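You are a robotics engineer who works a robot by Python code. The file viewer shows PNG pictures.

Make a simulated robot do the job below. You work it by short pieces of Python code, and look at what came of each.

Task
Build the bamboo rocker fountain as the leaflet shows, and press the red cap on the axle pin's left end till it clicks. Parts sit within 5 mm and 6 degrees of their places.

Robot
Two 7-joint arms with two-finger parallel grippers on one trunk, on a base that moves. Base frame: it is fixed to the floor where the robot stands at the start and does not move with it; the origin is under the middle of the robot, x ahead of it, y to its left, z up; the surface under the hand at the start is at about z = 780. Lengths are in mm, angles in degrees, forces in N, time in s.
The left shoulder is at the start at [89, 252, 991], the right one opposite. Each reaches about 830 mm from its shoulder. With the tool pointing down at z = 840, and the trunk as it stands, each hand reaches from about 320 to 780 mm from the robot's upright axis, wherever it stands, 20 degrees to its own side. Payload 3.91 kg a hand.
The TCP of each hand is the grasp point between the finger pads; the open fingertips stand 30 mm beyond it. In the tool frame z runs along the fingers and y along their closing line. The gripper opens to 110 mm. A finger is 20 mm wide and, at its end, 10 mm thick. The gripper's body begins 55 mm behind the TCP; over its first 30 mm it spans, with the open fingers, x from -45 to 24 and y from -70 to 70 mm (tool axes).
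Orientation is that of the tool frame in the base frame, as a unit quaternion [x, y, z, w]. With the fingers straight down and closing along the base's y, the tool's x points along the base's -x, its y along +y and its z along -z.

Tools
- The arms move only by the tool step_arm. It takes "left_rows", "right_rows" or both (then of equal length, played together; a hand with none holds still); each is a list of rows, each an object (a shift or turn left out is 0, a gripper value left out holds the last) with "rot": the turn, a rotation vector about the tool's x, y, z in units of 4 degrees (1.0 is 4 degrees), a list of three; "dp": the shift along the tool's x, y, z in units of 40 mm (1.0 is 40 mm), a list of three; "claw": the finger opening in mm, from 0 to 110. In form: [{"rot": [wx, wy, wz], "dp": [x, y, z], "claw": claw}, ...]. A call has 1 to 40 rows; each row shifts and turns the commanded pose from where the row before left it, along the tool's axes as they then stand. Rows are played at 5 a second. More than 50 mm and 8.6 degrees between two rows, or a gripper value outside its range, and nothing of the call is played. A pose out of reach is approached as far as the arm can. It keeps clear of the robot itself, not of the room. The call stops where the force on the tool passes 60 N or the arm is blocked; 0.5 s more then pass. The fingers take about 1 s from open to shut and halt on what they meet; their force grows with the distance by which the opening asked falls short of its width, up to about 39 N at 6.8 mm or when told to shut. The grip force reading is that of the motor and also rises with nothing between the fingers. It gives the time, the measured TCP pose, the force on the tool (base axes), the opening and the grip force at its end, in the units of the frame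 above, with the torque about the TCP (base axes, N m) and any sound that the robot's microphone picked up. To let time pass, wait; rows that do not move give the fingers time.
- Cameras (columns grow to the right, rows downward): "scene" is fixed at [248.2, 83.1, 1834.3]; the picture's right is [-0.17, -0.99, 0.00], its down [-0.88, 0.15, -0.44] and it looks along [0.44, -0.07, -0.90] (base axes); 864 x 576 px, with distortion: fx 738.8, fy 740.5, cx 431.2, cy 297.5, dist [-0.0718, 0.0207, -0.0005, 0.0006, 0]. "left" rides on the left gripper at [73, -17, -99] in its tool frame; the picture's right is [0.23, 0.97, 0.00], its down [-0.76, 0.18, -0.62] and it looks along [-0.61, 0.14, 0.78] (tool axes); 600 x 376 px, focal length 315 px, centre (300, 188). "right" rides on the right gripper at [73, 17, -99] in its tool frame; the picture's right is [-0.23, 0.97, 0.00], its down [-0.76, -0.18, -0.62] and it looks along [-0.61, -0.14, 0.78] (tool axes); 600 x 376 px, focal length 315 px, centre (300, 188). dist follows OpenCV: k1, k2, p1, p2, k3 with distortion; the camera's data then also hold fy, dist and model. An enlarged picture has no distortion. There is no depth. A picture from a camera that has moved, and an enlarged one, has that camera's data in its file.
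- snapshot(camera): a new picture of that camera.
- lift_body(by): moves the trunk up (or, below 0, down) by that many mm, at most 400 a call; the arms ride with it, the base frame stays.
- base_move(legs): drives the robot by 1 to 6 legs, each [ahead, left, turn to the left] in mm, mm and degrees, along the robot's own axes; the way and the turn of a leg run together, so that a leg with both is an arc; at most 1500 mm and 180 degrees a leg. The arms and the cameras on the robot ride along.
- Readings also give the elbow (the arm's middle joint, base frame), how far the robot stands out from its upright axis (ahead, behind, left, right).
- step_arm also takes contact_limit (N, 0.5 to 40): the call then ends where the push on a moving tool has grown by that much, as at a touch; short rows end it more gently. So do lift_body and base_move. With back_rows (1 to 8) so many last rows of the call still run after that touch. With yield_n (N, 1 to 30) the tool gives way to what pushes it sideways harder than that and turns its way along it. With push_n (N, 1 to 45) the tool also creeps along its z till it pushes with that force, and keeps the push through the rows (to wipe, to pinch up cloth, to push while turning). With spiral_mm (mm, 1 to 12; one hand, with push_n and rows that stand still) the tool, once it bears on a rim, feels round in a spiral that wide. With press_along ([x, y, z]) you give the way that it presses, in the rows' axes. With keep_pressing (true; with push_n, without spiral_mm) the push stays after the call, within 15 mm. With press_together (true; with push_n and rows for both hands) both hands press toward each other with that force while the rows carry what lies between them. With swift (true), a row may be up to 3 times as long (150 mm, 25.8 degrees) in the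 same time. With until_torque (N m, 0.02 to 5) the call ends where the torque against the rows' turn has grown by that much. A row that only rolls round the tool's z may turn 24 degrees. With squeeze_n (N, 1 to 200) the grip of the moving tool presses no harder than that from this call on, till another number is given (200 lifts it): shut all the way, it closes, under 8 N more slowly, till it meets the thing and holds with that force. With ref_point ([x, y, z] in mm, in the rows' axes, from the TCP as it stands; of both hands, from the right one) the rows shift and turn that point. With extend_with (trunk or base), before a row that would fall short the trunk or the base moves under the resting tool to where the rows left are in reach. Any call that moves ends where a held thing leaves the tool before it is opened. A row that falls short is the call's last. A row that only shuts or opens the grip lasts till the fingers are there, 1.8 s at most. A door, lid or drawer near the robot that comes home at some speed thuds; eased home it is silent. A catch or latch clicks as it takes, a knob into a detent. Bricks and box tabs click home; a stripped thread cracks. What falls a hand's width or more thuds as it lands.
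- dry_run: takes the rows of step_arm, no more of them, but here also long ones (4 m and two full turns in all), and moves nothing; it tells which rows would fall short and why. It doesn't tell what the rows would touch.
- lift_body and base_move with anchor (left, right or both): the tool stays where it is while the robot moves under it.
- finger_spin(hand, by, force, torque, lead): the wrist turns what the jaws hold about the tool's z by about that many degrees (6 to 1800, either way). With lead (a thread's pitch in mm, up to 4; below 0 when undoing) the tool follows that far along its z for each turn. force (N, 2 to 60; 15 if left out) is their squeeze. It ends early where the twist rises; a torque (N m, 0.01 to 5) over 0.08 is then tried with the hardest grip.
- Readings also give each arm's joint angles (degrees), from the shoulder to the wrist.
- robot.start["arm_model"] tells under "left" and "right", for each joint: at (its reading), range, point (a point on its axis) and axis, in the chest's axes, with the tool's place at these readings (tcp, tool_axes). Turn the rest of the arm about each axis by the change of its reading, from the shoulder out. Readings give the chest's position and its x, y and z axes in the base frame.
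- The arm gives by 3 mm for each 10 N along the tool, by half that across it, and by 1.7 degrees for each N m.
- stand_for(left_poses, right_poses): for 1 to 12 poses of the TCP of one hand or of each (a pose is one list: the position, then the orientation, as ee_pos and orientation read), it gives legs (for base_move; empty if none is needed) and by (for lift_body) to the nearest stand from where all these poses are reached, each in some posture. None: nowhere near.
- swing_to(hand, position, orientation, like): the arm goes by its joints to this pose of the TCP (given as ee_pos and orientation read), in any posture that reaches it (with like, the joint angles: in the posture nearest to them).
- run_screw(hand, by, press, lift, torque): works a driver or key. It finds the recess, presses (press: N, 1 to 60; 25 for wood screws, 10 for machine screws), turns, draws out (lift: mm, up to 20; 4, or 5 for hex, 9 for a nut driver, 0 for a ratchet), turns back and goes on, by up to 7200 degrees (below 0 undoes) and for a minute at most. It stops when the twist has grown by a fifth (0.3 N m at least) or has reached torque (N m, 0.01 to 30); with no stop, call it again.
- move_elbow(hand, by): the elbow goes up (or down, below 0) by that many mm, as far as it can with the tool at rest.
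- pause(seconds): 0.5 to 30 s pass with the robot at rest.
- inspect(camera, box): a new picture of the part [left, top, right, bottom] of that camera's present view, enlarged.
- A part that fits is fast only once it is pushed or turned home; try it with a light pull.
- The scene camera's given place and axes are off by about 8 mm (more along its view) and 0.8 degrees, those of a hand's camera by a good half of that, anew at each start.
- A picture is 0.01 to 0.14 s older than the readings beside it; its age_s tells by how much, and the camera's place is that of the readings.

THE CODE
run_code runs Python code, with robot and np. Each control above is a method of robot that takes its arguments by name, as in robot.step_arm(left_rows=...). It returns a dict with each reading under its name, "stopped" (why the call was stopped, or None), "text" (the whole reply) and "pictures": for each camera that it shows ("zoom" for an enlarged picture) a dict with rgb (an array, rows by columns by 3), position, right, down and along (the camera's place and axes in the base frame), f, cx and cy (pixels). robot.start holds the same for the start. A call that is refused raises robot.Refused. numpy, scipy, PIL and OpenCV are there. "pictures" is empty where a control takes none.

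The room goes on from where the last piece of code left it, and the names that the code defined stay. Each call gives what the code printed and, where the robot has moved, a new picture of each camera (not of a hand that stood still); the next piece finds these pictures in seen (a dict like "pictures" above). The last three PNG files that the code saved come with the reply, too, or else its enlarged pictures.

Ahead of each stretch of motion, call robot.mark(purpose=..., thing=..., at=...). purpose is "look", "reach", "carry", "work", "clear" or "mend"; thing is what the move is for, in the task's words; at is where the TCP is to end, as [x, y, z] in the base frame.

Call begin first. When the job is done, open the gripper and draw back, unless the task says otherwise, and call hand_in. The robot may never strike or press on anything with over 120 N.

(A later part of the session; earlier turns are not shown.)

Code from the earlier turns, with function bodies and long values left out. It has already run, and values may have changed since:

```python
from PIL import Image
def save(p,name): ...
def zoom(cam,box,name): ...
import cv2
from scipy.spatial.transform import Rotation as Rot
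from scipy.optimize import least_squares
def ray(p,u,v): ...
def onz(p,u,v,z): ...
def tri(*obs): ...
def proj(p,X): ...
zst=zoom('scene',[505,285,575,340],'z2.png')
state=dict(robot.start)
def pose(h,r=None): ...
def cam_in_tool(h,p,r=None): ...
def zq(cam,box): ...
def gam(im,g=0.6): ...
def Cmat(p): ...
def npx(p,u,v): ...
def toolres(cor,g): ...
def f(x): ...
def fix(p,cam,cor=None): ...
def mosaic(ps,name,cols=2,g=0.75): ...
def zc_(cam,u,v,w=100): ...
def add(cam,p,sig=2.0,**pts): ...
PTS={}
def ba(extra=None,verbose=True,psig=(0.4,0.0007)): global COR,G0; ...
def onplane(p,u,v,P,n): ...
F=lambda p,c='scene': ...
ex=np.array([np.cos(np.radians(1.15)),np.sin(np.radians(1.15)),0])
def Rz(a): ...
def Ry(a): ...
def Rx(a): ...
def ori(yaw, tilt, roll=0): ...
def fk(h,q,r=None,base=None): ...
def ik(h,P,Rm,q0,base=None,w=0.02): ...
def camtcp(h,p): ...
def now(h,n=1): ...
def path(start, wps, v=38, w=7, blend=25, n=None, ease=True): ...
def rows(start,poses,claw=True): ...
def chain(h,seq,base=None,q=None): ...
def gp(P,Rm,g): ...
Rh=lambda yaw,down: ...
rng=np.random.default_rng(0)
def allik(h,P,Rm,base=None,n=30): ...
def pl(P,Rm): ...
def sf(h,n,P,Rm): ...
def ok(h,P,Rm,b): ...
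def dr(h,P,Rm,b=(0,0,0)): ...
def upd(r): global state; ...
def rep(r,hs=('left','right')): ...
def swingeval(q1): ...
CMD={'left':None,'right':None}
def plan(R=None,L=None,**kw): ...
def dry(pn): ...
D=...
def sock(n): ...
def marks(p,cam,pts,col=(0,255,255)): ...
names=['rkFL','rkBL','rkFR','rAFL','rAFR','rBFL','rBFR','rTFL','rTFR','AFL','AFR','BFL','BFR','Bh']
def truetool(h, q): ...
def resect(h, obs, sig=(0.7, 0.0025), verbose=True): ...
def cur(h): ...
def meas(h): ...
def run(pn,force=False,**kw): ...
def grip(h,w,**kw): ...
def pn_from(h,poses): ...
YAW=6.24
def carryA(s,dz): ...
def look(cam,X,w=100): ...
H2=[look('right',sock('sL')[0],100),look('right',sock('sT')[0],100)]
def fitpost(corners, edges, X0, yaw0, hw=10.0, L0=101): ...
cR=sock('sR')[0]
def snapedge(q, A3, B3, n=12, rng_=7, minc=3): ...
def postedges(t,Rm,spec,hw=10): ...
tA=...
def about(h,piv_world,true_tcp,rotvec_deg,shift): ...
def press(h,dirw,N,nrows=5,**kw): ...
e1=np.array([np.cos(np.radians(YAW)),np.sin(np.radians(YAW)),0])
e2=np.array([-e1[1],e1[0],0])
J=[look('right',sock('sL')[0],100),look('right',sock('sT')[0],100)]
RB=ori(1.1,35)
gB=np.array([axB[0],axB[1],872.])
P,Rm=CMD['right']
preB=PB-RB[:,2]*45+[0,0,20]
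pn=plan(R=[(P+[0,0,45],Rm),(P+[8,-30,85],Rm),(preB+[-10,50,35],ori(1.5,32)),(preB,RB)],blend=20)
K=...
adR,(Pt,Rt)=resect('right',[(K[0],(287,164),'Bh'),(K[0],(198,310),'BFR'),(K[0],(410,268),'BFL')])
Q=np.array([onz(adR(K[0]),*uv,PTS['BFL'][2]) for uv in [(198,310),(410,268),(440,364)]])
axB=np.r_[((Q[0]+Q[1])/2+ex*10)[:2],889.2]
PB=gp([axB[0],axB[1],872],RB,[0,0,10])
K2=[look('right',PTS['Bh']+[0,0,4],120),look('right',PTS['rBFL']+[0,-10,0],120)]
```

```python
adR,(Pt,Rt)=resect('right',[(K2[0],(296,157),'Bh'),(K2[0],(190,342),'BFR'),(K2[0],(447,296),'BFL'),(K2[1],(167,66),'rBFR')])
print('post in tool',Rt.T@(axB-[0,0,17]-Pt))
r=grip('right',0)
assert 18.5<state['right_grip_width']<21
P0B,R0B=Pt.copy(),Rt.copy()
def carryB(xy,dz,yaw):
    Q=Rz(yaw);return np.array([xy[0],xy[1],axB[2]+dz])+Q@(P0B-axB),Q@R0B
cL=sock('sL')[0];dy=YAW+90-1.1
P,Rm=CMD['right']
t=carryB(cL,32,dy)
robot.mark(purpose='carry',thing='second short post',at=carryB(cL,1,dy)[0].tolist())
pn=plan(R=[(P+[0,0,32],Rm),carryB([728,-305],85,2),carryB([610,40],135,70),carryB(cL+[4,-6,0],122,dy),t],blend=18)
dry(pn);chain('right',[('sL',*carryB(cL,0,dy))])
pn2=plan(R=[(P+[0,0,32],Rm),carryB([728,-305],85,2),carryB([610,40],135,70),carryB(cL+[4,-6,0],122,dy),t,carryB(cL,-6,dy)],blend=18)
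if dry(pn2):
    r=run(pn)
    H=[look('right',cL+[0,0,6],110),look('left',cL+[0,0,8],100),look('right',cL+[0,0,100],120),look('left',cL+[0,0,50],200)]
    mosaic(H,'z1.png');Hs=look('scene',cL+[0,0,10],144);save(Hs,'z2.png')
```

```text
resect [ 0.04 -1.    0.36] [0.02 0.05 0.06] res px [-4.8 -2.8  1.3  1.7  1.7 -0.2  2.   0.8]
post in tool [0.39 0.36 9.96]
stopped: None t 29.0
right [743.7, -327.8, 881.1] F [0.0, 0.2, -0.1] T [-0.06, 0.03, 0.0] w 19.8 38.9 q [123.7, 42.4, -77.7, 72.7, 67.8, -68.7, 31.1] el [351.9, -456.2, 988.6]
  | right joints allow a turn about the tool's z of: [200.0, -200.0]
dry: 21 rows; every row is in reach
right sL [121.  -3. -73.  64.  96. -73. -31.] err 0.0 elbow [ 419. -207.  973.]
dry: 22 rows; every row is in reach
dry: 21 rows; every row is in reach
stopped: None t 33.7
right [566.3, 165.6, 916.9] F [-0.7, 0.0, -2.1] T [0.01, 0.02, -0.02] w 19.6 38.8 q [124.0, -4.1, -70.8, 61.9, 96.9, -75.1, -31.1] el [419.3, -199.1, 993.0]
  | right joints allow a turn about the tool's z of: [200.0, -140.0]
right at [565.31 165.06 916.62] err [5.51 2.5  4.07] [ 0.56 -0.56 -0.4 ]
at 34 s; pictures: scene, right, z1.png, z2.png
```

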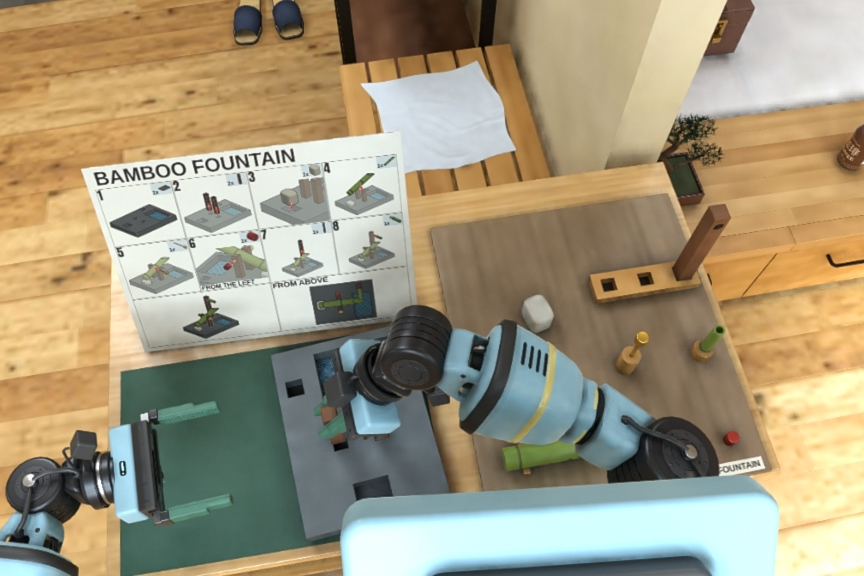

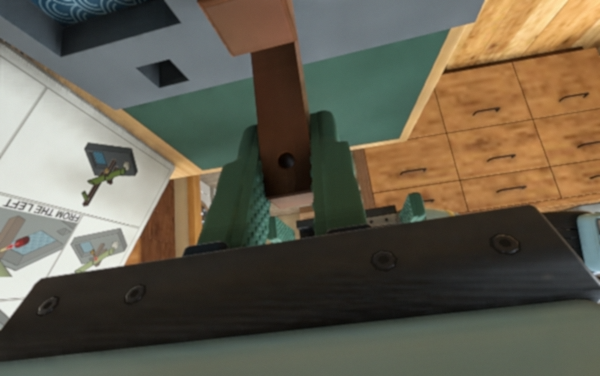

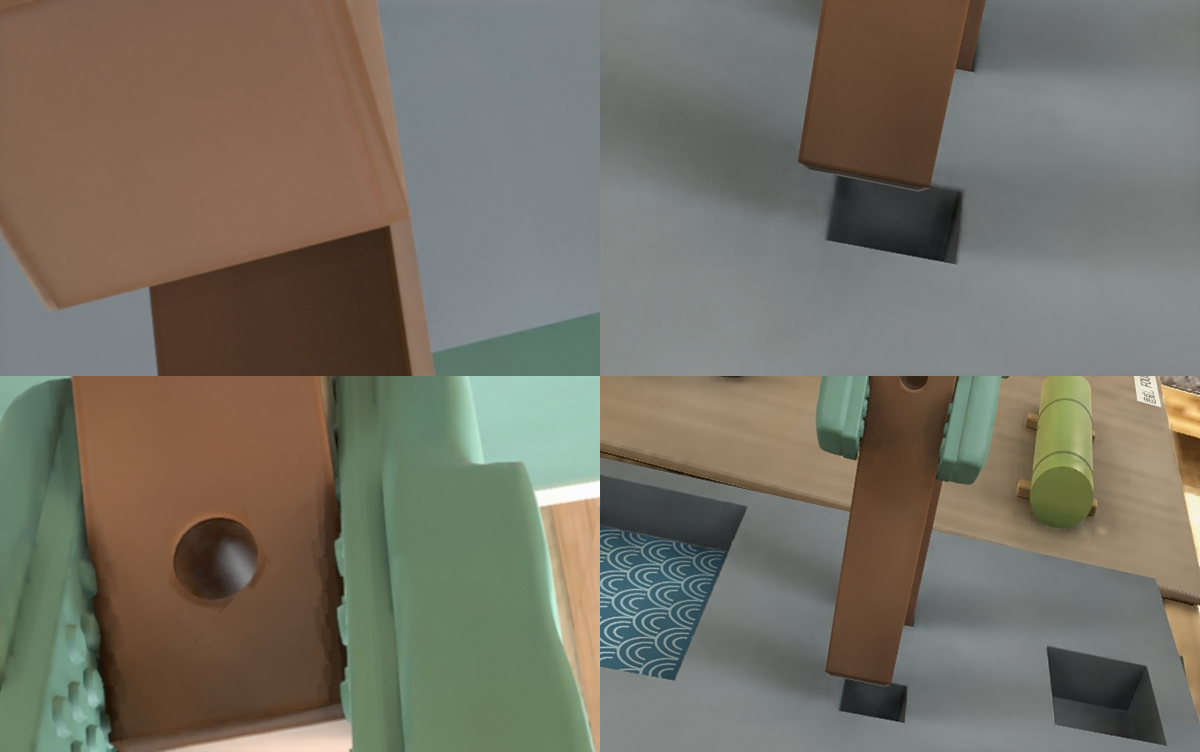

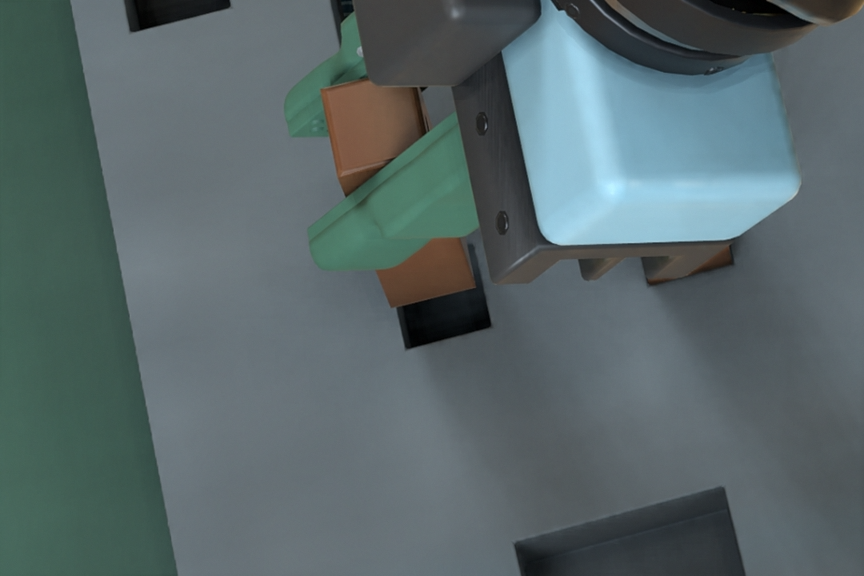

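```python
adL,_=resect('left',[(H[1],(357,264),'sLnl'),(H[1],(226,239),'sLfl'),(H[1],(362,191),'sLnr'),(D[1],(421,297),'stnl'),(D[1],(179,95),'stfr'),(D[2],(220,309),'sTnl')])
print(proj(F(Hs),np.array([PTS[n] for n in ('sLnl','sLnr','sTnl','stfl','stfr')])))
Sq=F(Hs)
cs=[(adL(H[1]),(331,186),(-1,1,0)),(adL(H[1]),(199,160),(1,1,0)),(Sq,(391,307),(-1,1,0)),(Sq,(476,288),(-1,-1,0)),(Sq,(338,178),(-1,1,1)),(Sq,(321,89),(1,1,1))]
tB,RBp=fitpost(cs,[(adL(H[1]),(369,2),(-1,1)),(adL(H[1]),(223,2),(1,1))],cL+[5,0,14],YAW,L0=100.2)
E_=postedges(tB,RBp,[(adL(H[1]),(1,1),3,35),(adL(H[1]),(-1,1),3,18),(adL(H[3]),(1,1),20,58)])
tB,RBp=fitpost(cs,E_,cL+[5,0,14],YAW,L0=100.2)
print(tB-cL)
# where the first post's hole is, from the left camera
print('A hole left face',onplane(adL(K[2]),310,122,sock('sR')[0]+e2*10,e2)-sock('sR')[0])
```

```text
resect [-0.25  0.74 -0.14] [-0.16  0.02 -0.11] res px [-0.6  5.3 -1.7  6.1  0.5  4.1  0.7 -5.   1.1 -4.7 -0.  -5.3]
[[406.29 349.99]
 [492.08 327.03]
 [130.64  32.83]
 [513.65 542.66]
 [724.26 485.56]]
foot [564.66 169.08 824.85] rot [ 0.36  0.24 -1.19] L 97.7 sd [0.2  0.34 0.3 ] [0.29 0.43 0.83] 
res [ 0.4  0.7  0.2 -0.1 -0.3 -0.2  0.3 -1.5 -0.2 -0.3  0.2  0.  -0.7  0.2]
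foot [564.81 169.03 824.78] rot [ 0.33  0.15 -1.39] L 97.6 sd [0.16 0.33 0.3 ] [0.27 0.29 0.82] 
res [-0.9  0.8 -1.  -0.4 -0.3 -0.9  0.4 -1.9 -0.4 -0.2  0.4 -0.1 -0.3 -0.1 -0.1  0.1  0.3 -0.8 -0.5 -0.6 -0.6 -0.4 -0.4 -0.4 -0.2 -0.2 -0.  -0.   0.2  0.1  0.4]
[ 5.98  1.11 14.53]
A hole left face [-0.26 10.03 69.15]
at 34 s; pictures: none, as the robot has not moved
```

```python
adL,_=resect('left',[(H[1],(357,264),'sLnl'),(H[1],(226,239),'sLfl'),(H[1],(362,191),'sLnr'),(H[3],(566,369),'stnl'),(H[3],(447,271),'stfr'),(H[3],(456,349),'stfl'),(H[3],(77,304),'pnl')],sig=(1,0.005))
cs=[(adL(H[1]),(331,186),(-1,1,0)),(adL(H[1]),(199,160),(1,1,0)),(Sq,(391,307),(-1,1,0)),(Sq,(476,288),(-1,-1,0)),(Sq,(338,178),(-1,1,1)),(Sq,(321,89),(1,1,1))]
E_=postedges(tB,RBp,[(adL(H[1]),(1,1),3,35),(adL(H[1]),(-1,1),3,18),(adL(H[3]),(1,1),20,58)])
tB,RBp=fitpost(cs,E_,cL+[5,0,14],YAW,L0=100.2)
print(tB-cL)
print(D[0]['position'],H[1]['position'],H[3]['position'],K[2]['position'])
for i in range(3): print(now('right')[0],np.degrees(Rot.from_matrix(now('right')[1]@pose('right')[1].T).as_rotvec()))
```

```text
resect [-0.1   0.97 -0.33] [-0.26 -0.03 -0.14] res px [ 0.3  0.4 -0.7  1.2  1.5 -0.7  0.1  0.7 -0.4 -1.8 -0.6 -0.1 -1.4  0.4]
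foot [564.87 169.17 823.98] rot [ 0.4   0.17 -1.08] L 98.3 sd [0.16 0.33 0.3 ] [0.27 0.29 0.82] 
res [-1.   0.4 -0.9 -0.4 -0.2  0.1  0.3 -1.4 -0.1 -0.3  0.1  0.1 -0.3 -0.3 -0.1 -0.1  0.2 -0.4 -0.4 -0.4 -0.4 -0.1 -0.1 -0.1 -0.4 -0.4 -0.1  0.1  0.1  0.1  0.4]
[ 6.03  1.25 13.73]
[543.2 430.  992.3] [543.7 429.7 994.7] [543.7 429.7 994.7] [543.5 429.7 995.1]
[564.31 164.52 916.35] [-0.06  0.08 -0.02]
[564.31 164.52 916.35] [-0.06  0.08 -0.02]
[564.31 164.52 916.35] [-0.06  0.08 -0.02]
at 34 s; pictures: none, as the robot has not moved
```

```python
CMD['right']=meas('right');Pt=CMD['right'][0]
P1,R1=about('right',tB,Pt,[-0.45,0,1.0],[-6.0,-1.25,-8])
robot.mark(purpose='carry',thing='second short post',at=(P1+[0,0,-26]).tolist())
r=run(plan(R=[(P1,R1)],v=10))
H=[look('left',cL+[0,0,12],100),look('left',cL+[0,0,30],230)]
mosaic(H,'z1.png');Hs=look('scene',cL+[0,0,10],144);save(Hs,'z2.png')
```

```text
dry: 4 rows; every row is in reach
stopped: None t 34.8
right [558.3, 163.5, 908.5] F [-0.4, -0.5, -0.6] T [0.01, 0.01, 0.04] w 19.6 38.6 q [123.1, -3.5, -71.1, 63.4, 96.6, -75.3, -31.2] el [419.4, -200.5, 985.8]
  | right joints allow a turn about the tool's z of: [200.0, -140.0]
right at [558.49 163.63 908.49] err [-0.88 -0.91 -0.16] [-0.15  0.08  0.  ]
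at 35 s; pictures: scene, right, z1.png, z2.png
```

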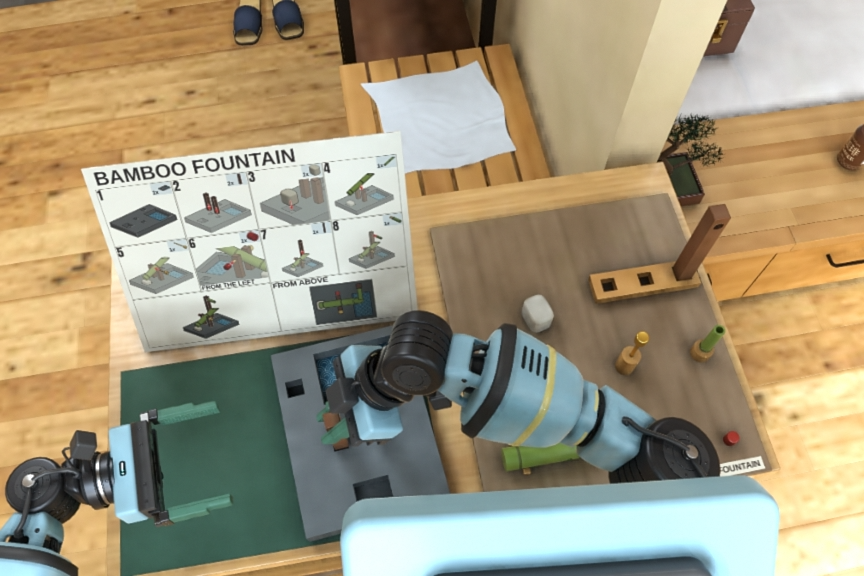

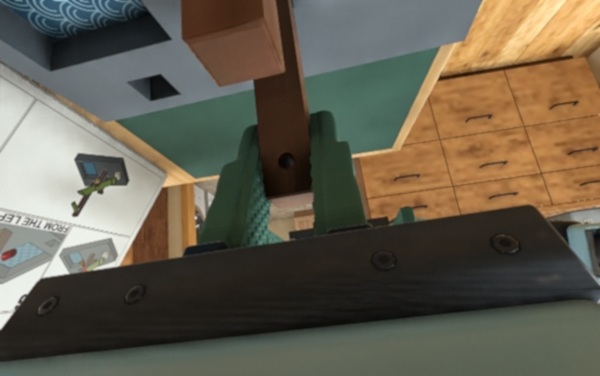

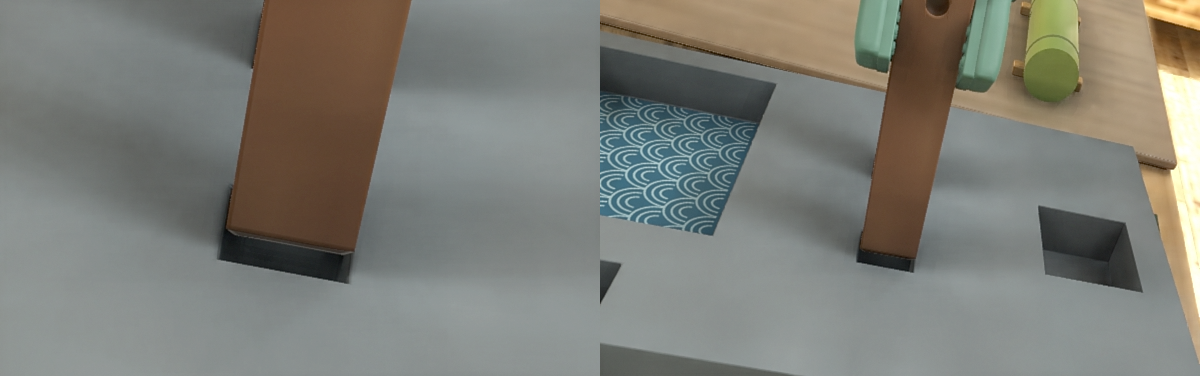

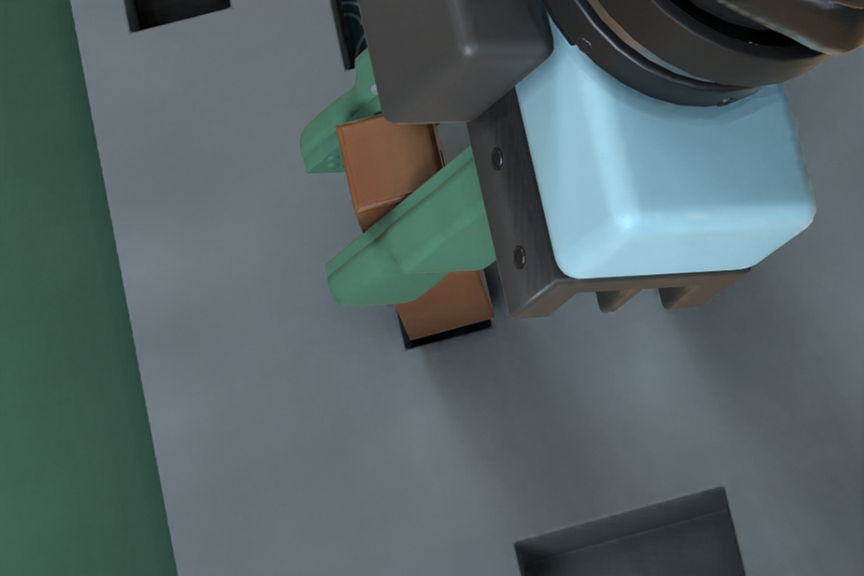

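```python
adL,_=resect('left',[(H[0],(350,284),'sLnl'),(H[0],(218,260),'sLfl'),(H[1],(543,292),'stnl'),(H[1],(438,206),'stfr'),(H[1],(446,274),'stfl'),(H[1],(114,236),'pnl')],sig=(1,0.005))
Sq=F(Hs)
cs=[(adL(H[0]),(355,252),(-1,1,0)),(adL(H[0]),(226,228),(1,1,0)),(Sq,(410,340),(-1,1,0)),(Sq,(494,319),(-1,-1,0)),(Sq,(355,215),(-1,1,1)),(Sq,(337,126),(1,1,1))]
tB,RBp=fitpost(cs,[],cL+[0,0,6],YAW,L0=100.2)
E_=postedges(tB,RBp,[(adL(H[0]),(-1,1),3,40),(adL(H[1]),(-1,1),20,58)])
tB,RBp=fitpost(cs,E_,cL+[0,0,6],YAW,L0=100.2)
off=tB-cL;print(off)
if np.abs(off[:2]).max()<1.5:
    P1,R1=CMD['right'];P1=P1-[off[0],off[1],0]
    ps=[(P1+[0,0,-z],R1,0) for z in (1.5,4,7,11,15,19,23,26,29,31)]
    z0=meas('right')[0][2]
    r=run(pn_from('right',ps),contact_limit=10)
    print('went down',z0-meas('right')[0][2])
    H=[look('left',cL+[0,0,12],100),look('left',cL+[0,0,30],230)];mosaic(H,'z1.png')
```

```text
resect [-0.07  0.82 -0.01] [-0.28 -0.04 -0.07] res px [ 0.2  0.3  0.1  0.3 -0.3  0.4  0.1 -1.4 -0.2  0.3 -0.5  0.2]
foot [558.96 166.6  815.4 ] rot [ 0.06  0.05 -0.09] L 99.9 sd [0.21 0.34 0.32] [0.35 0.72 0.86] 
res [-0.6 -0.   0.1 -0.3 -0.4  0.9  0.4 -0.1  0.2 -0.4 -0.3  0.3]
foot [559.01 166.57 815.38] rot [ 0.01  0.15 -0.17] L 99.3 sd [0.18 0.33 0.32] [0.27 0.29 0.82] 
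res [-1.  -0.1 -0.3 -0.3 -0.3  0.7  0.4 -0.2  0.1 -0.4 -0.2  0.3 -0.4 -0.3 -0.2 -0.1  0.2  0.3  0.4 -0.5 -0.4 -0.4 -0.4 -0.3 -0.   0. ]
[ 0.17 -1.35  5.13]
dry: 10 rows; every row is in reach
stopped: stopped in row 10 (right hand): the force on the tool changed by as much as was asked; the commanded pose now lies on the row's line, as far along as the tool got t 37.5
right [560.1, 164.0, 883.6] F [0.9, 0.3, 0.6] T [0.02, -0.05, -0.01] w 19.6 38.9 q [120.4, -3.3, -71.8, 64.3, 94.8, -73.7, -31.6] el [419.5, -205.4, 970.8]
  | right joints allow a turn about the tool's z of: [200.0, -140.0]
  | stopped in row 10 (right hand): the force on the tool changed by as much as was asked; the commanded pose now lies on the row's line, as far along as the tool got
right at [559.97 164.08 883.49] err [ 0.77 -1.81  5.83] [-0.07  0.09  0.01]
went down 25.00651995148371
at 38 s; pictures: scene, right, z1.png
```

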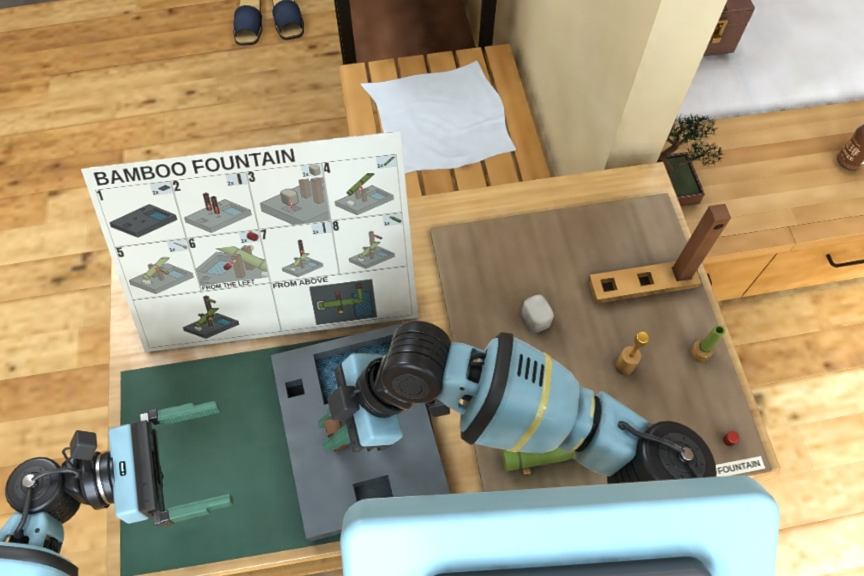

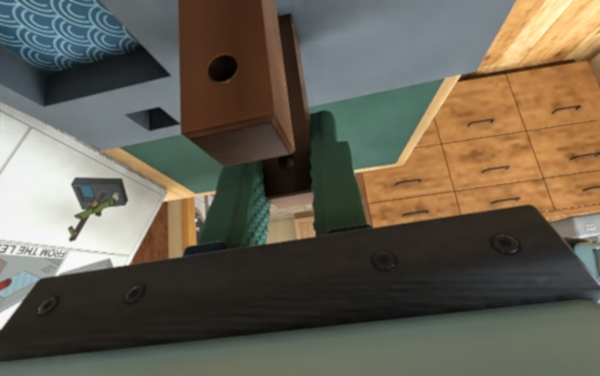

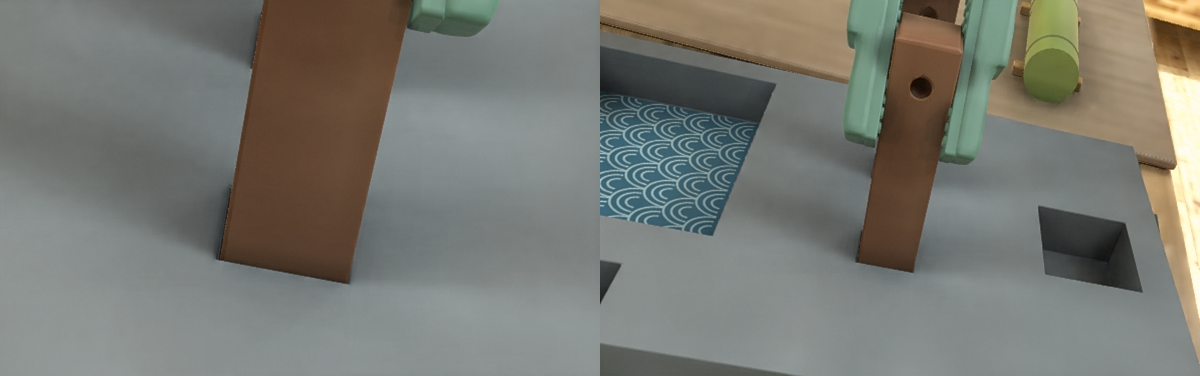

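```python
robot.mark(purpose='work',thing='second short post',at=CMD['right'][0].tolist())
P,Rm=CMD['right']
r=run(pn_from('right',[(P+[0,0,-z],Rm,0) for z in (2.5,5,5,5)]))
PBdown=P.copy()
# stone: rounded box fitted to its outlines
def outline(p,seed):
    im=cv2.GaussianBlur(p['rgb'],(0,0),1.2).astype(float);s=(im[...,0]-im[...,2])/(im.sum(2)/3+1)
    m=(s<0.24).astype(np.uint8);n,l=cv2.connectedComponents(m);m=(l==l[seed[1],seed[0]]).astype(np.uint8)
    c=max(cv2.findContours(m,cv2.RETR_EXTERNAL,cv2.CHAIN_APPROX_NONE)[0],key=len);return cv2.convexHull(c)[:,0].astype(float)
dirs=np.array([[np.cos(a),np.sin(a)] for a in np.linspace(0,2*np.pi,36,endpoint=False)])
sph=rng.normal(size=(600,3));sph/=np.linalg.norm(sph,axis=1)[:,None]
views=[(F(zst),outline(zst,(400,250))),(F(D[3],'left'),outline(D[3],(300,150)))]
def sp(x):
    r=x[7];return (np.sign(sph)*(x[4:7]/2-r)+sph*r)@Rz(x[3]).T+x[:3]
def f(x): return np.concatenate([(proj(q,sp(x))@dirs.T).max(0)-(c@dirs.T).max(0) for q,c in views])
s=least_squares(f,[714,-150,805,14,42,32,40,6.],loss='soft_l1');print(s.x,np.abs(s.fun).mean());ST=s.x
Q=np.array([PTS['stfr'],PTS['stfl'],PTS['stnl']]);cS=(Q[0]+Q[2])/2;print(cS,np.linalg.norm(Q[0]-Q[1]),np.linalg.norm(Q[2]-Q[1]))
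```

```text
dry: 4 rows; every row is in reach
stopped: None t 38.4
right [559.8, 163.9, 883.5] F [2.5, -0.1, 9.9] T [-0.07, -0.06, -0.02] w 19.6 39.2 q [120.3, -3.2, -71.8, 64.6, 94.5, -73.4, -31.5] el [420.7, -203.5, 971.0]
  | right joints allow a turn about the tool's z of: [200.0, -140.0]
right at [559.39 163.28 883.34] err [-0.58 -0.8   4.86] [ 0.17 -0.3  -0.07]
[ 711.62 -145.82  808.63   14.34   45.33   34.76   39.54    8.3 ] 1.7856817872417383
[482.78 130.24 810.24] 49.324126055872405 38.94992984573468
at 38 s; pictures: scene
```

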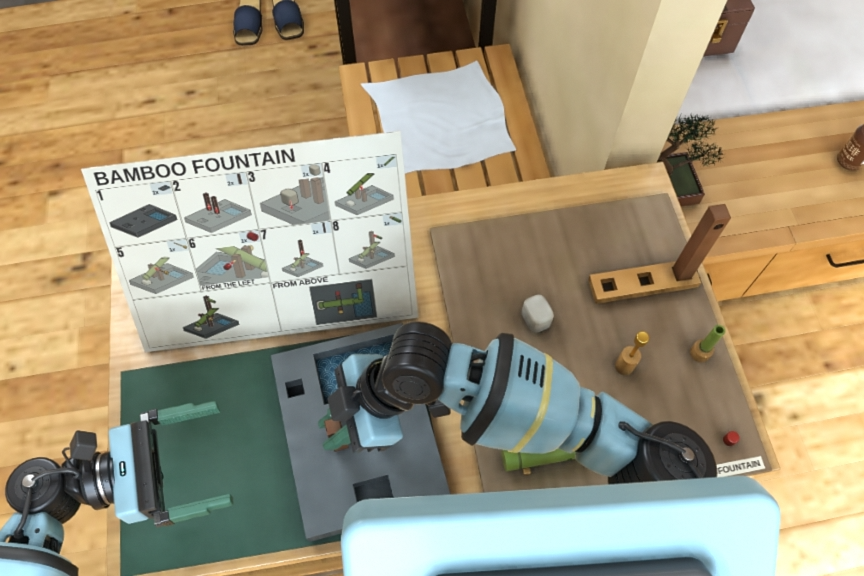

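```python
P,Rm=CMD['right']
r=run(pn_from('right',[(P+[0,0,-z],Rm,0) for z in (3,4,4,0,-4.5)]))
robot.mark(purpose='clear',thing='second short post',at=(PBdown+[0,-25,60]).tolist())
r=grip('right',40)
P,Rm=CMD['right']
RS=ori(ST[3],8);PS=np.array([ST[0],ST[1],813.5])-RS[:,2]*30+RS[:,2]*0
PS=gp([ST[0],ST[1],818],RS,[0,0,25.5]);preS=PS+[-10,0,50]
robot.mark(purpose='reach',thing='stone',at=PS.tolist())
pn=plan(R=[(P+[2,-18,45],Rm),(P+[30,-80,70],ori(80,28),50),(preS,RS,60)],blend=20)
r=run(pn)
M=[look('right',ST[:3],170),look('left',(cL+cR)/2+[0,0,60],130)];mosaic(M,'z1.png')
```

```text
dry: 5 rows; every row is in reach
stopped: None t 39.6
right [559.9, 164.1, 883.6] F [2.7, 0.3, 2.3] T [0.09, -0.21, -0.03] w 19.6 39.1 q [120.3, -3.2, -71.6, 64.6, 94.4, -73.7, -31.3] el [420.7, -203.5, 971.0]
  | right joints allow a turn about the tool's z of: [200.0, -140.0]
right at [559.36 163.75 883.42] err [-0.61 -0.33  0.43] [ 0.   -0.18 -0.13]
stopped: None t 40.2
right [559.4, 164.6, 882.9] F [0.3, 0.2, 0.0] T [0.0, 0.04, 0.01] w 40.3 0.1 q [120.4, -3.5, -71.8, 64.4, 94.3, -74.0, -31.2] el [417.7, -204.5, 969.9]
  | right joints allow a turn about the tool's z of: [200.0, -140.0]
dry: 17 rows; every row is in reach
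stopped: None t 43.9
right [697.8, -147.0, 896.2] F [0.0, 0.7, 0.5] T [-0.02, 0.01, 0.05] w 59.5 0.0 q [130.1, 15.9, -80.9, 53.7, 84.1, -93.6, 23.2] el [415.3, -314.4, 1027.6]
  | right joints allow a turn about the tool's z of: [150.0, -190.0]
right at [ 696.92 -147.69  895.69] err [-1.26 -0.99  2.44] [-0.05  0.28 -0.1 ]
at 44 s; pictures: scene, right, z1.png
```

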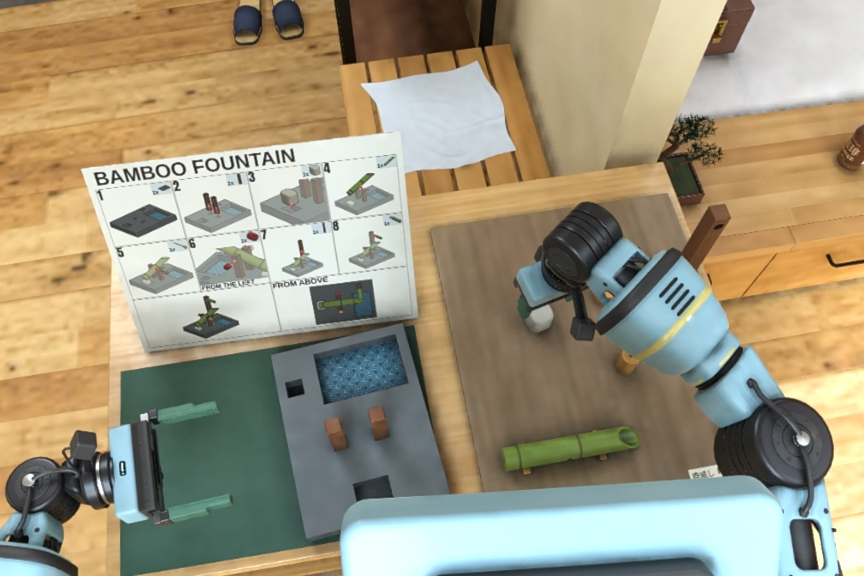

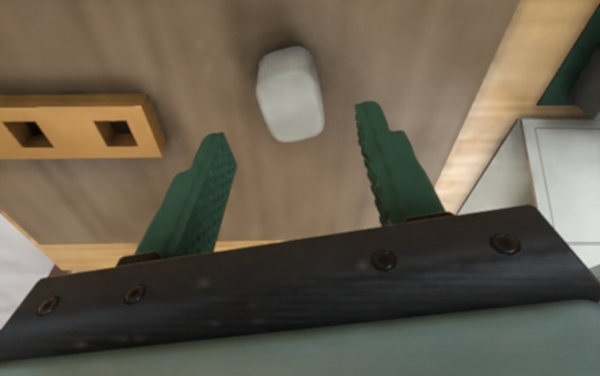

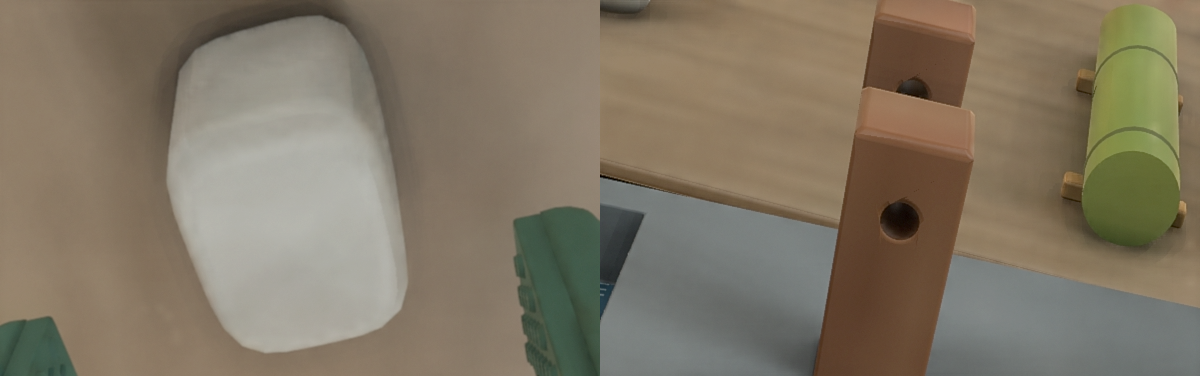

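```python
def outline2(p,seed,th):
    im=cv2.GaussianBlur(p['rgb'],(0,0),1.2).astype(float);s=(im[...,0]-im[...,2])/(im.sum(2)/3+1)
    m=(s<th).astype(np.uint8);n,l=cv2.connectedComponents(m);m=(l==l[seed[1],seed[0]]).astype(np.uint8)
    c=max(cv2.findContours(m,cv2.RETR_EXTERNAL,cv2.CHAIN_APPROX_NONE)[0],key=len);return cv2.convexHull(c)[:,0].astype(float)
c3=np.array([(322,15),(347,25),(363,52),(384,115),(407,280),(403,308),(386,328),(320,347),(268,353),(245,348),(228,330),(172,205),(167,170),(179,72),(198,47),(255,26)],float)
views=[views[0],views[1],(F(M[0],'right'),c3)]
s=least_squares(f,ST,loss='soft_l1');print(s.x,[np.abs(a).mean().round(1) for a in s.fun.reshape(3,-1)]);ST=s.x
Pm,Rm_=now('right');CMD['right']=(Pm,Rot.from_matrix([CMD['right'][1],Rm_]).mean().as_matrix())
top=ST[2]+ST[6]/2;print('top',top)
RS=ori(ST[3],8);PS=gp([ST[0],ST[1],top-11],RS,[0,0,25])
robot.mark(purpose='reach',thing='stone',at=PS.tolist())
r=run(plan(R=[(PS+[-1,0,18],RS,52),(PS,RS,48)],v=22))
r=grip('right',0)
M2=[look('right',ST[:3],200),look('left',ST[:3],100)];mosaic(M2,'z1.png')
```

```text
[ 711.91 -146.54  808.25   15.61   45.94   34.05   39.65    8.24] [np.float64(3.6), np.float64(1.3), np.float64(2.1)]
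top 828.0795993674606
dry: 6 rows; every row is in reach
stopped: None t 45.4
right [710.6, -145.9, 842.7] F [-0.6, 0.2, 0.1] T [0.01, 0.0, -0.01] w 47.8 0.0 q [125.3, 14.4, -81.4, 50.1, 81.3, -88.7, 19.8] el [417.3, -303.7, 997.4]
  | right joints allow a turn about the tool's z of: [150.0, -190.0]
right at [ 709.43 -147.19  842.35] err [0.87 0.29 0.52] [-0.22  0.03 -0.15]
stopped: None t 46.2
right [710.6, -145.8, 842.6] F [-0.4, 0.0, 0.1] T [0.01, 0.02, 0.02] w 0.0 30.2 q [125.3, 14.4, -81.4, 50.1, 81.3, -88.7, 19.8] el [417.3, -303.7, 997.4]
  | right joints allow a turn about the tool's z of: [150.0, -190.0]
at 46 s; pictures: scene, right, z1.png
```

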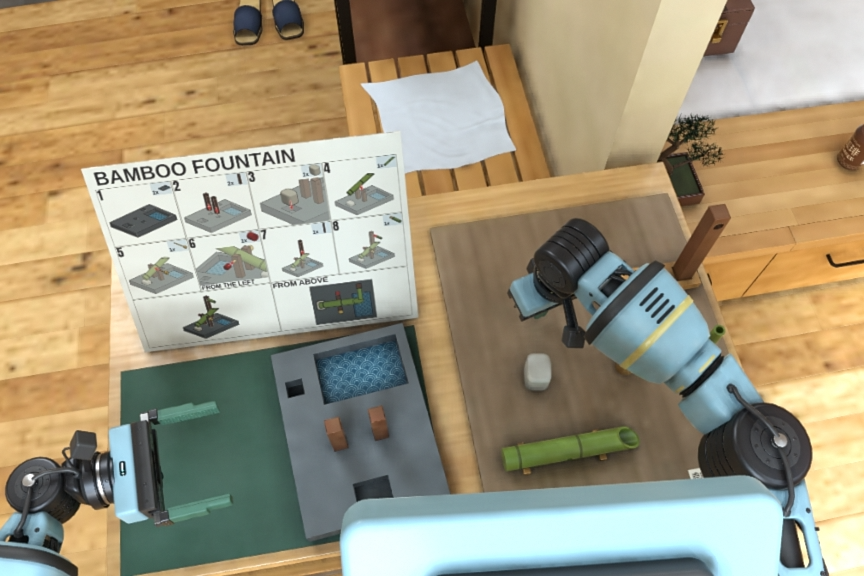

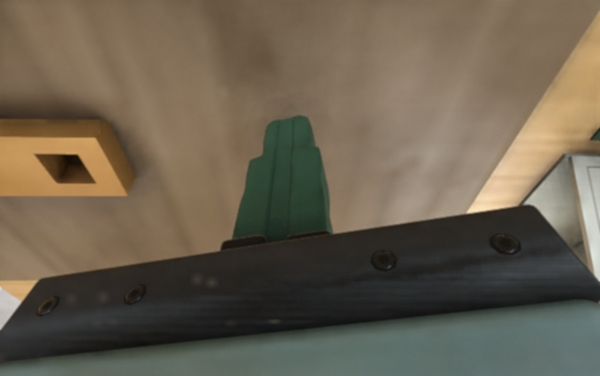

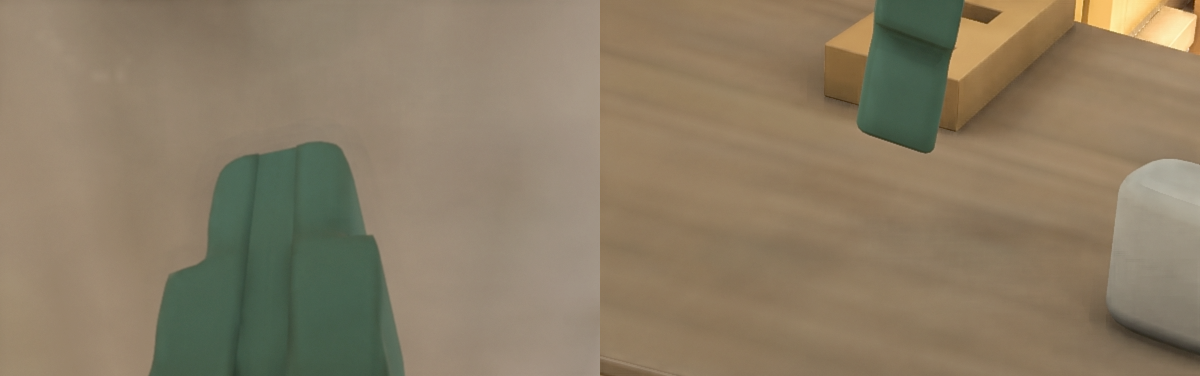

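```python
N1=zc_('scene',538,372,72);N2=look('left',[620,-128,808],60)
save(N1,'z1.png');Image.fromarray(gam(cv2.resize(N2['rgb'],None,fx=1.5,fy=1.5),0.9)).save('z2.png')
im=M[0]['rgb'].astype(float);im=np.clip((im-110)*3,0,255).astype(np.uint8);Image.fromarray(cv2.resize(im,None,fx=2,fy=2,interpolation=cv2.INTER_CUBIC)).save('z3.png')
print(r['text'])
```

```text
time: 46.2
left_ee_pos: [536.8, 335.0, 915.9]
left_orientation: [0.539, -0.486, 0.512, 0.459]
left_wrist_force: [-0.9, 0.4, 0.0]
left_mean force: [0.37, -0.04, 0.2]
left_ft_torque: [-0.02, 0.0, 0.02]
left_grip_width: 109.9
left_grip_force: 0.0
left_joint angles: [104.8, 72.1, -75.3, 85.1, -7.2, 71.3, -95.1]
left_elbow: [214.3, 559.4, 959.5]
right_ee_pos: [710.6, -145.8, 842.6]
right_orientation: [-0.134, 0.988, 0.008, 0.069]
right_wrist_force: [-0.4, 0.0, 0.1]
right_mean force: [-0.02, 0.16, -0.41]
right_ft_torque: [0.01, 0.02, 0.02]
right_grip_width: 0.0
right_grip_force: 30.2
right_joint angles: [125.3, 14.4, -81.4, 50.1, 81.3, -88.7, 19.8]
right_elbow: [417.3, -303.7, 997.4]
right joints allow a turn about the tool's z of: [150.0, -190.0]
trunk travel left (down, up): [-258.0, 257.0]
robot x, y, heading: [-1.4, -1.2, 0.2]
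stands out: [749.0, 321.0, 623.0, 379.0]
chest position: [72.4, -1.8, 1010.2]
chest axes: [[0.811, 0.0, -0.585], [0.0, 1.0, 0.0], [0.585, 0.0, 0.811]]
at 46 s; pictures: z1.png, z2.png, z3.png
```

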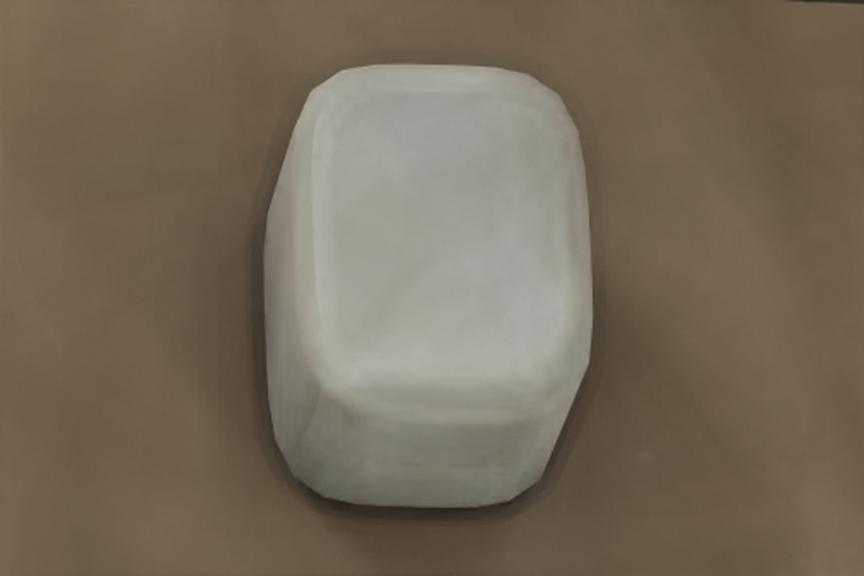

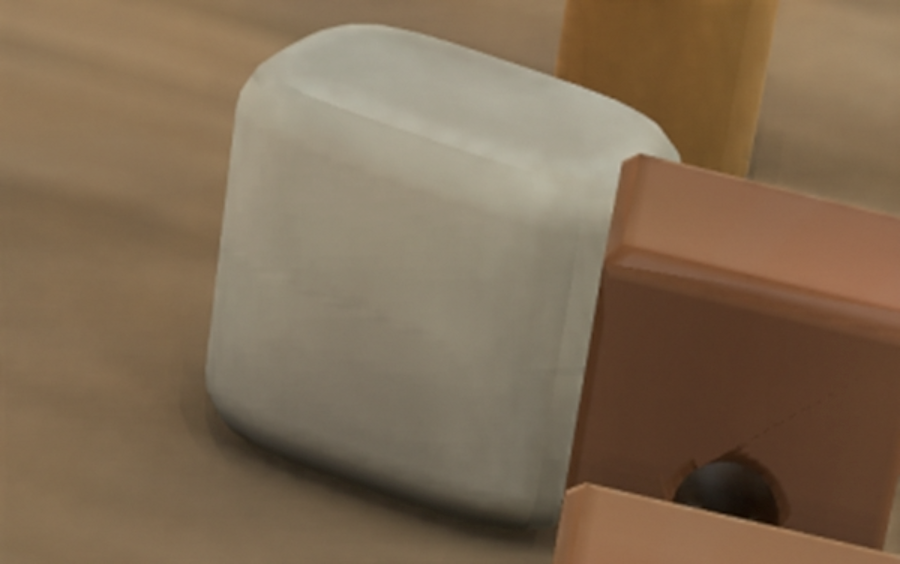

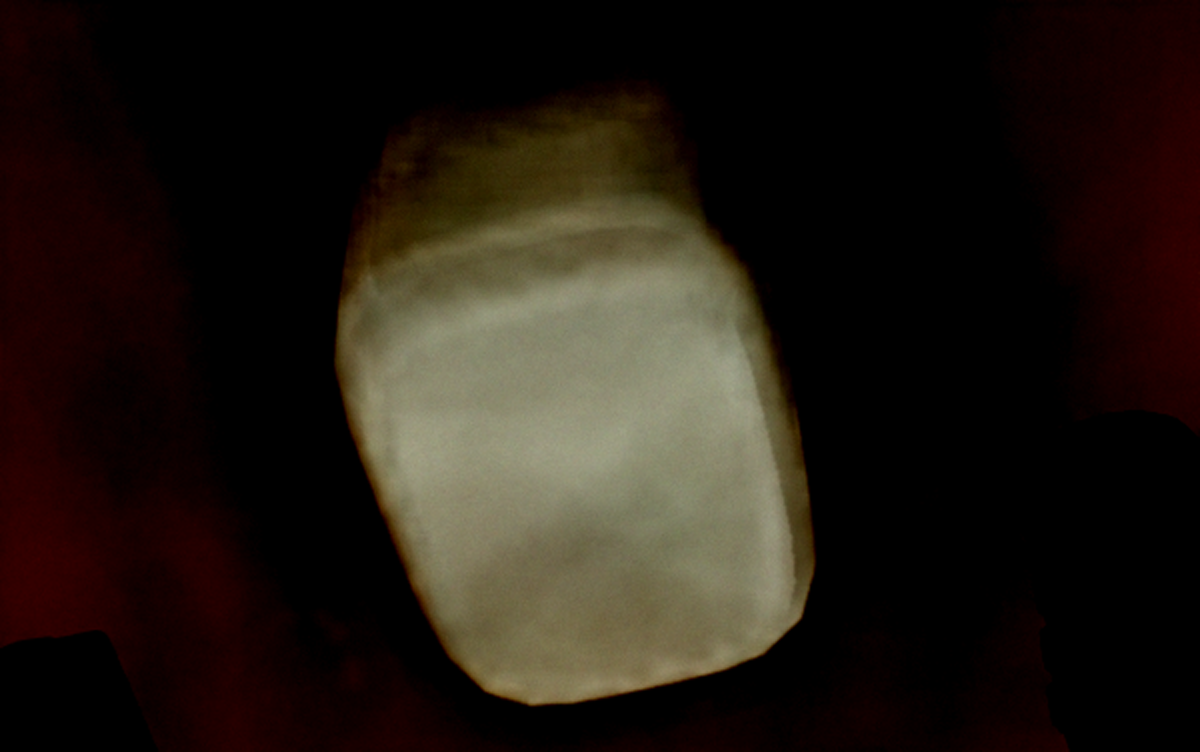

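```python
c1=outline(N1,(430,250));q1_=F(N1)
def f2(x): 
    y=ST.copy();y[0],y[1],y[3]=x;return (proj(q1_,sp(y))@dirs.T).max(0)-(c1@dirs.T).max(0)
s=least_squares(f2,[620,-128,-9.],loss='soft_l1');print(s.x,np.abs(s.fun).mean())
ST[0],ST[1],ST[3]=s.x
RS=ori(ST[3],3);PS=gp([ST[0],ST[1],top-11],RS,[0,0,23.5])
P,Rm=CMD['right']
robot.mark(purpose='mend',thing='stone',at=PS.tolist())
r=run(plan(R=[(P+[-12,2,35],Rm,25),(PS+[6,0,42],RS,52),(PS+[0,0,28],RS,56)],v=25,blend=15))
M=[look('right',ST[:3],200),look('left',ST[:3],100)];mosaic(M,'z1.png')
```

```text
[ 619.92 -125.92  -11.43] 1.816868838684229
dry: 9 rows; every row is in reach
stopped: None t 48.7
right [619.4, -125.3, 869.4] F [-0.4, 0.6, 1.1] T [-0.01, 0.0, -0.01] w 55.8 0.1 q [125.5, 22.0, -79.5, 75.9, 84.6, -98.9, 64.6] el [407.6, -349.1, 1005.4]
  | right joints allow a turn about the tool's z of: [110.0, -230.0]
right at [ 619.04 -126.07  868.31] err [ 0.33 -0.4  -0.23] [-0.04  0.17 -0.05]
at 49 s; pictures: scene, right, z1.png
```

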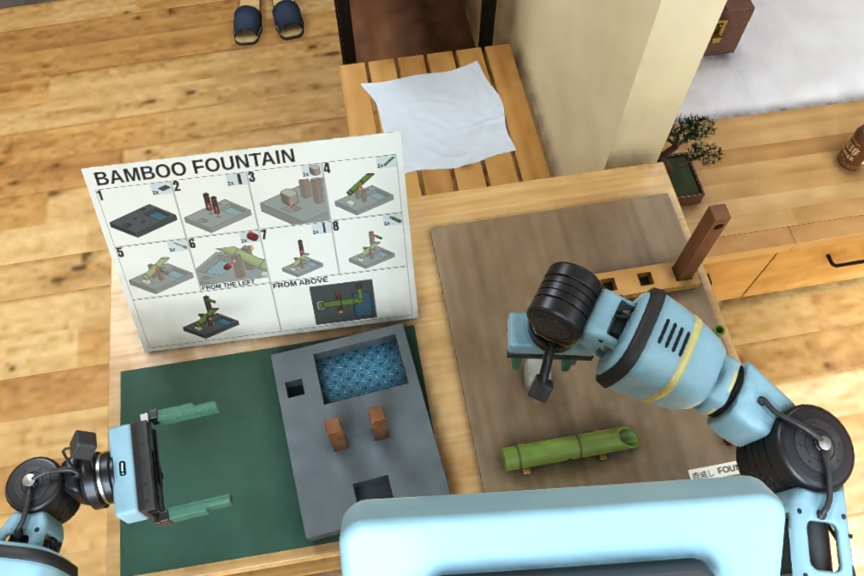

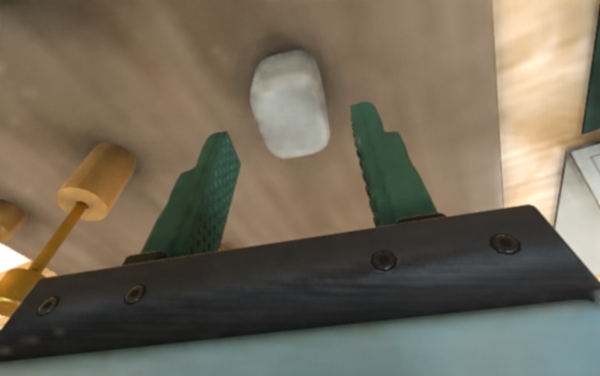

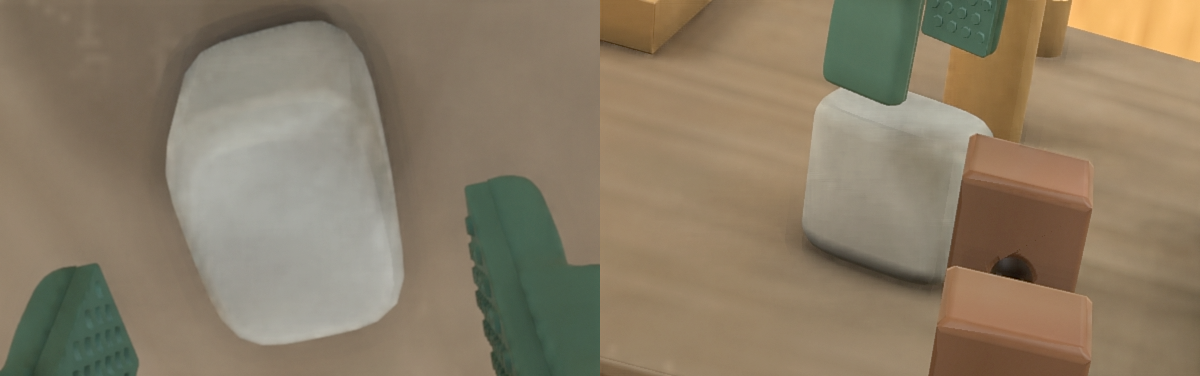

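```python
c3=np.array([(322,20),(346,30),(362,55),(381,125),(404,275),(398,304),(378,322),(320,339),(265,345),(243,340),(226,322),(172,200),(166,165),(184,72),(201,52),(260,29)],float)
def f2(x): 
    y=ST.copy();y[0],y[1],y[3]=x;return (proj(F(M[0],'right'),sp(y))@dirs.T).max(0)-(c3@dirs.T).max(0)
s=least_squares(f2,[620,-126,-11.],loss='soft_l1');print(s.x,np.abs(s.fun).mean())
ST[0],ST[1],ST[3]=s.x[0],s.x[1],(s.x[2]+ST[3])/2
CMD['right']=(now('right')[0],CMD['right'][1])
RS=ori(ST[3],3);PS=gp([ST[0],ST[1],top-11],RS,[0,0,23.5])
robot.mark(purpose='reach',thing='stone',at=PS.tolist())
r=run(plan(R=[(PS,RS,46)],v=14))
M2=[look('right',ST[:3]+[0,0,8],200),look('left',ST[:3],100)];mosaic(M2,'z1.png')
```

```text
[ 619.22 -127.14  -10.01] 1.615291519831677
dry: 5 rows; every row is in reach
stopped: None t 50.0
right [619.8, -125.6, 841.4] F [0.2, -0.9, -0.2] T [0.01, 0.0, -0.01] w 46.8 0.1 q [124.9, 22.4, -82.2, 76.8, 84.7, -96.1, 64.8] el [407.2, -352.4, 994.9]
  | right joints allow a turn about the tool's z of: [110.0, -230.0]
right at [ 619.3  -125.59  841.04] err [1.29 1.32 0.49] [-0.3   0.18 -0.21]
at 50 s; pictures: scene, right, z1.png
```

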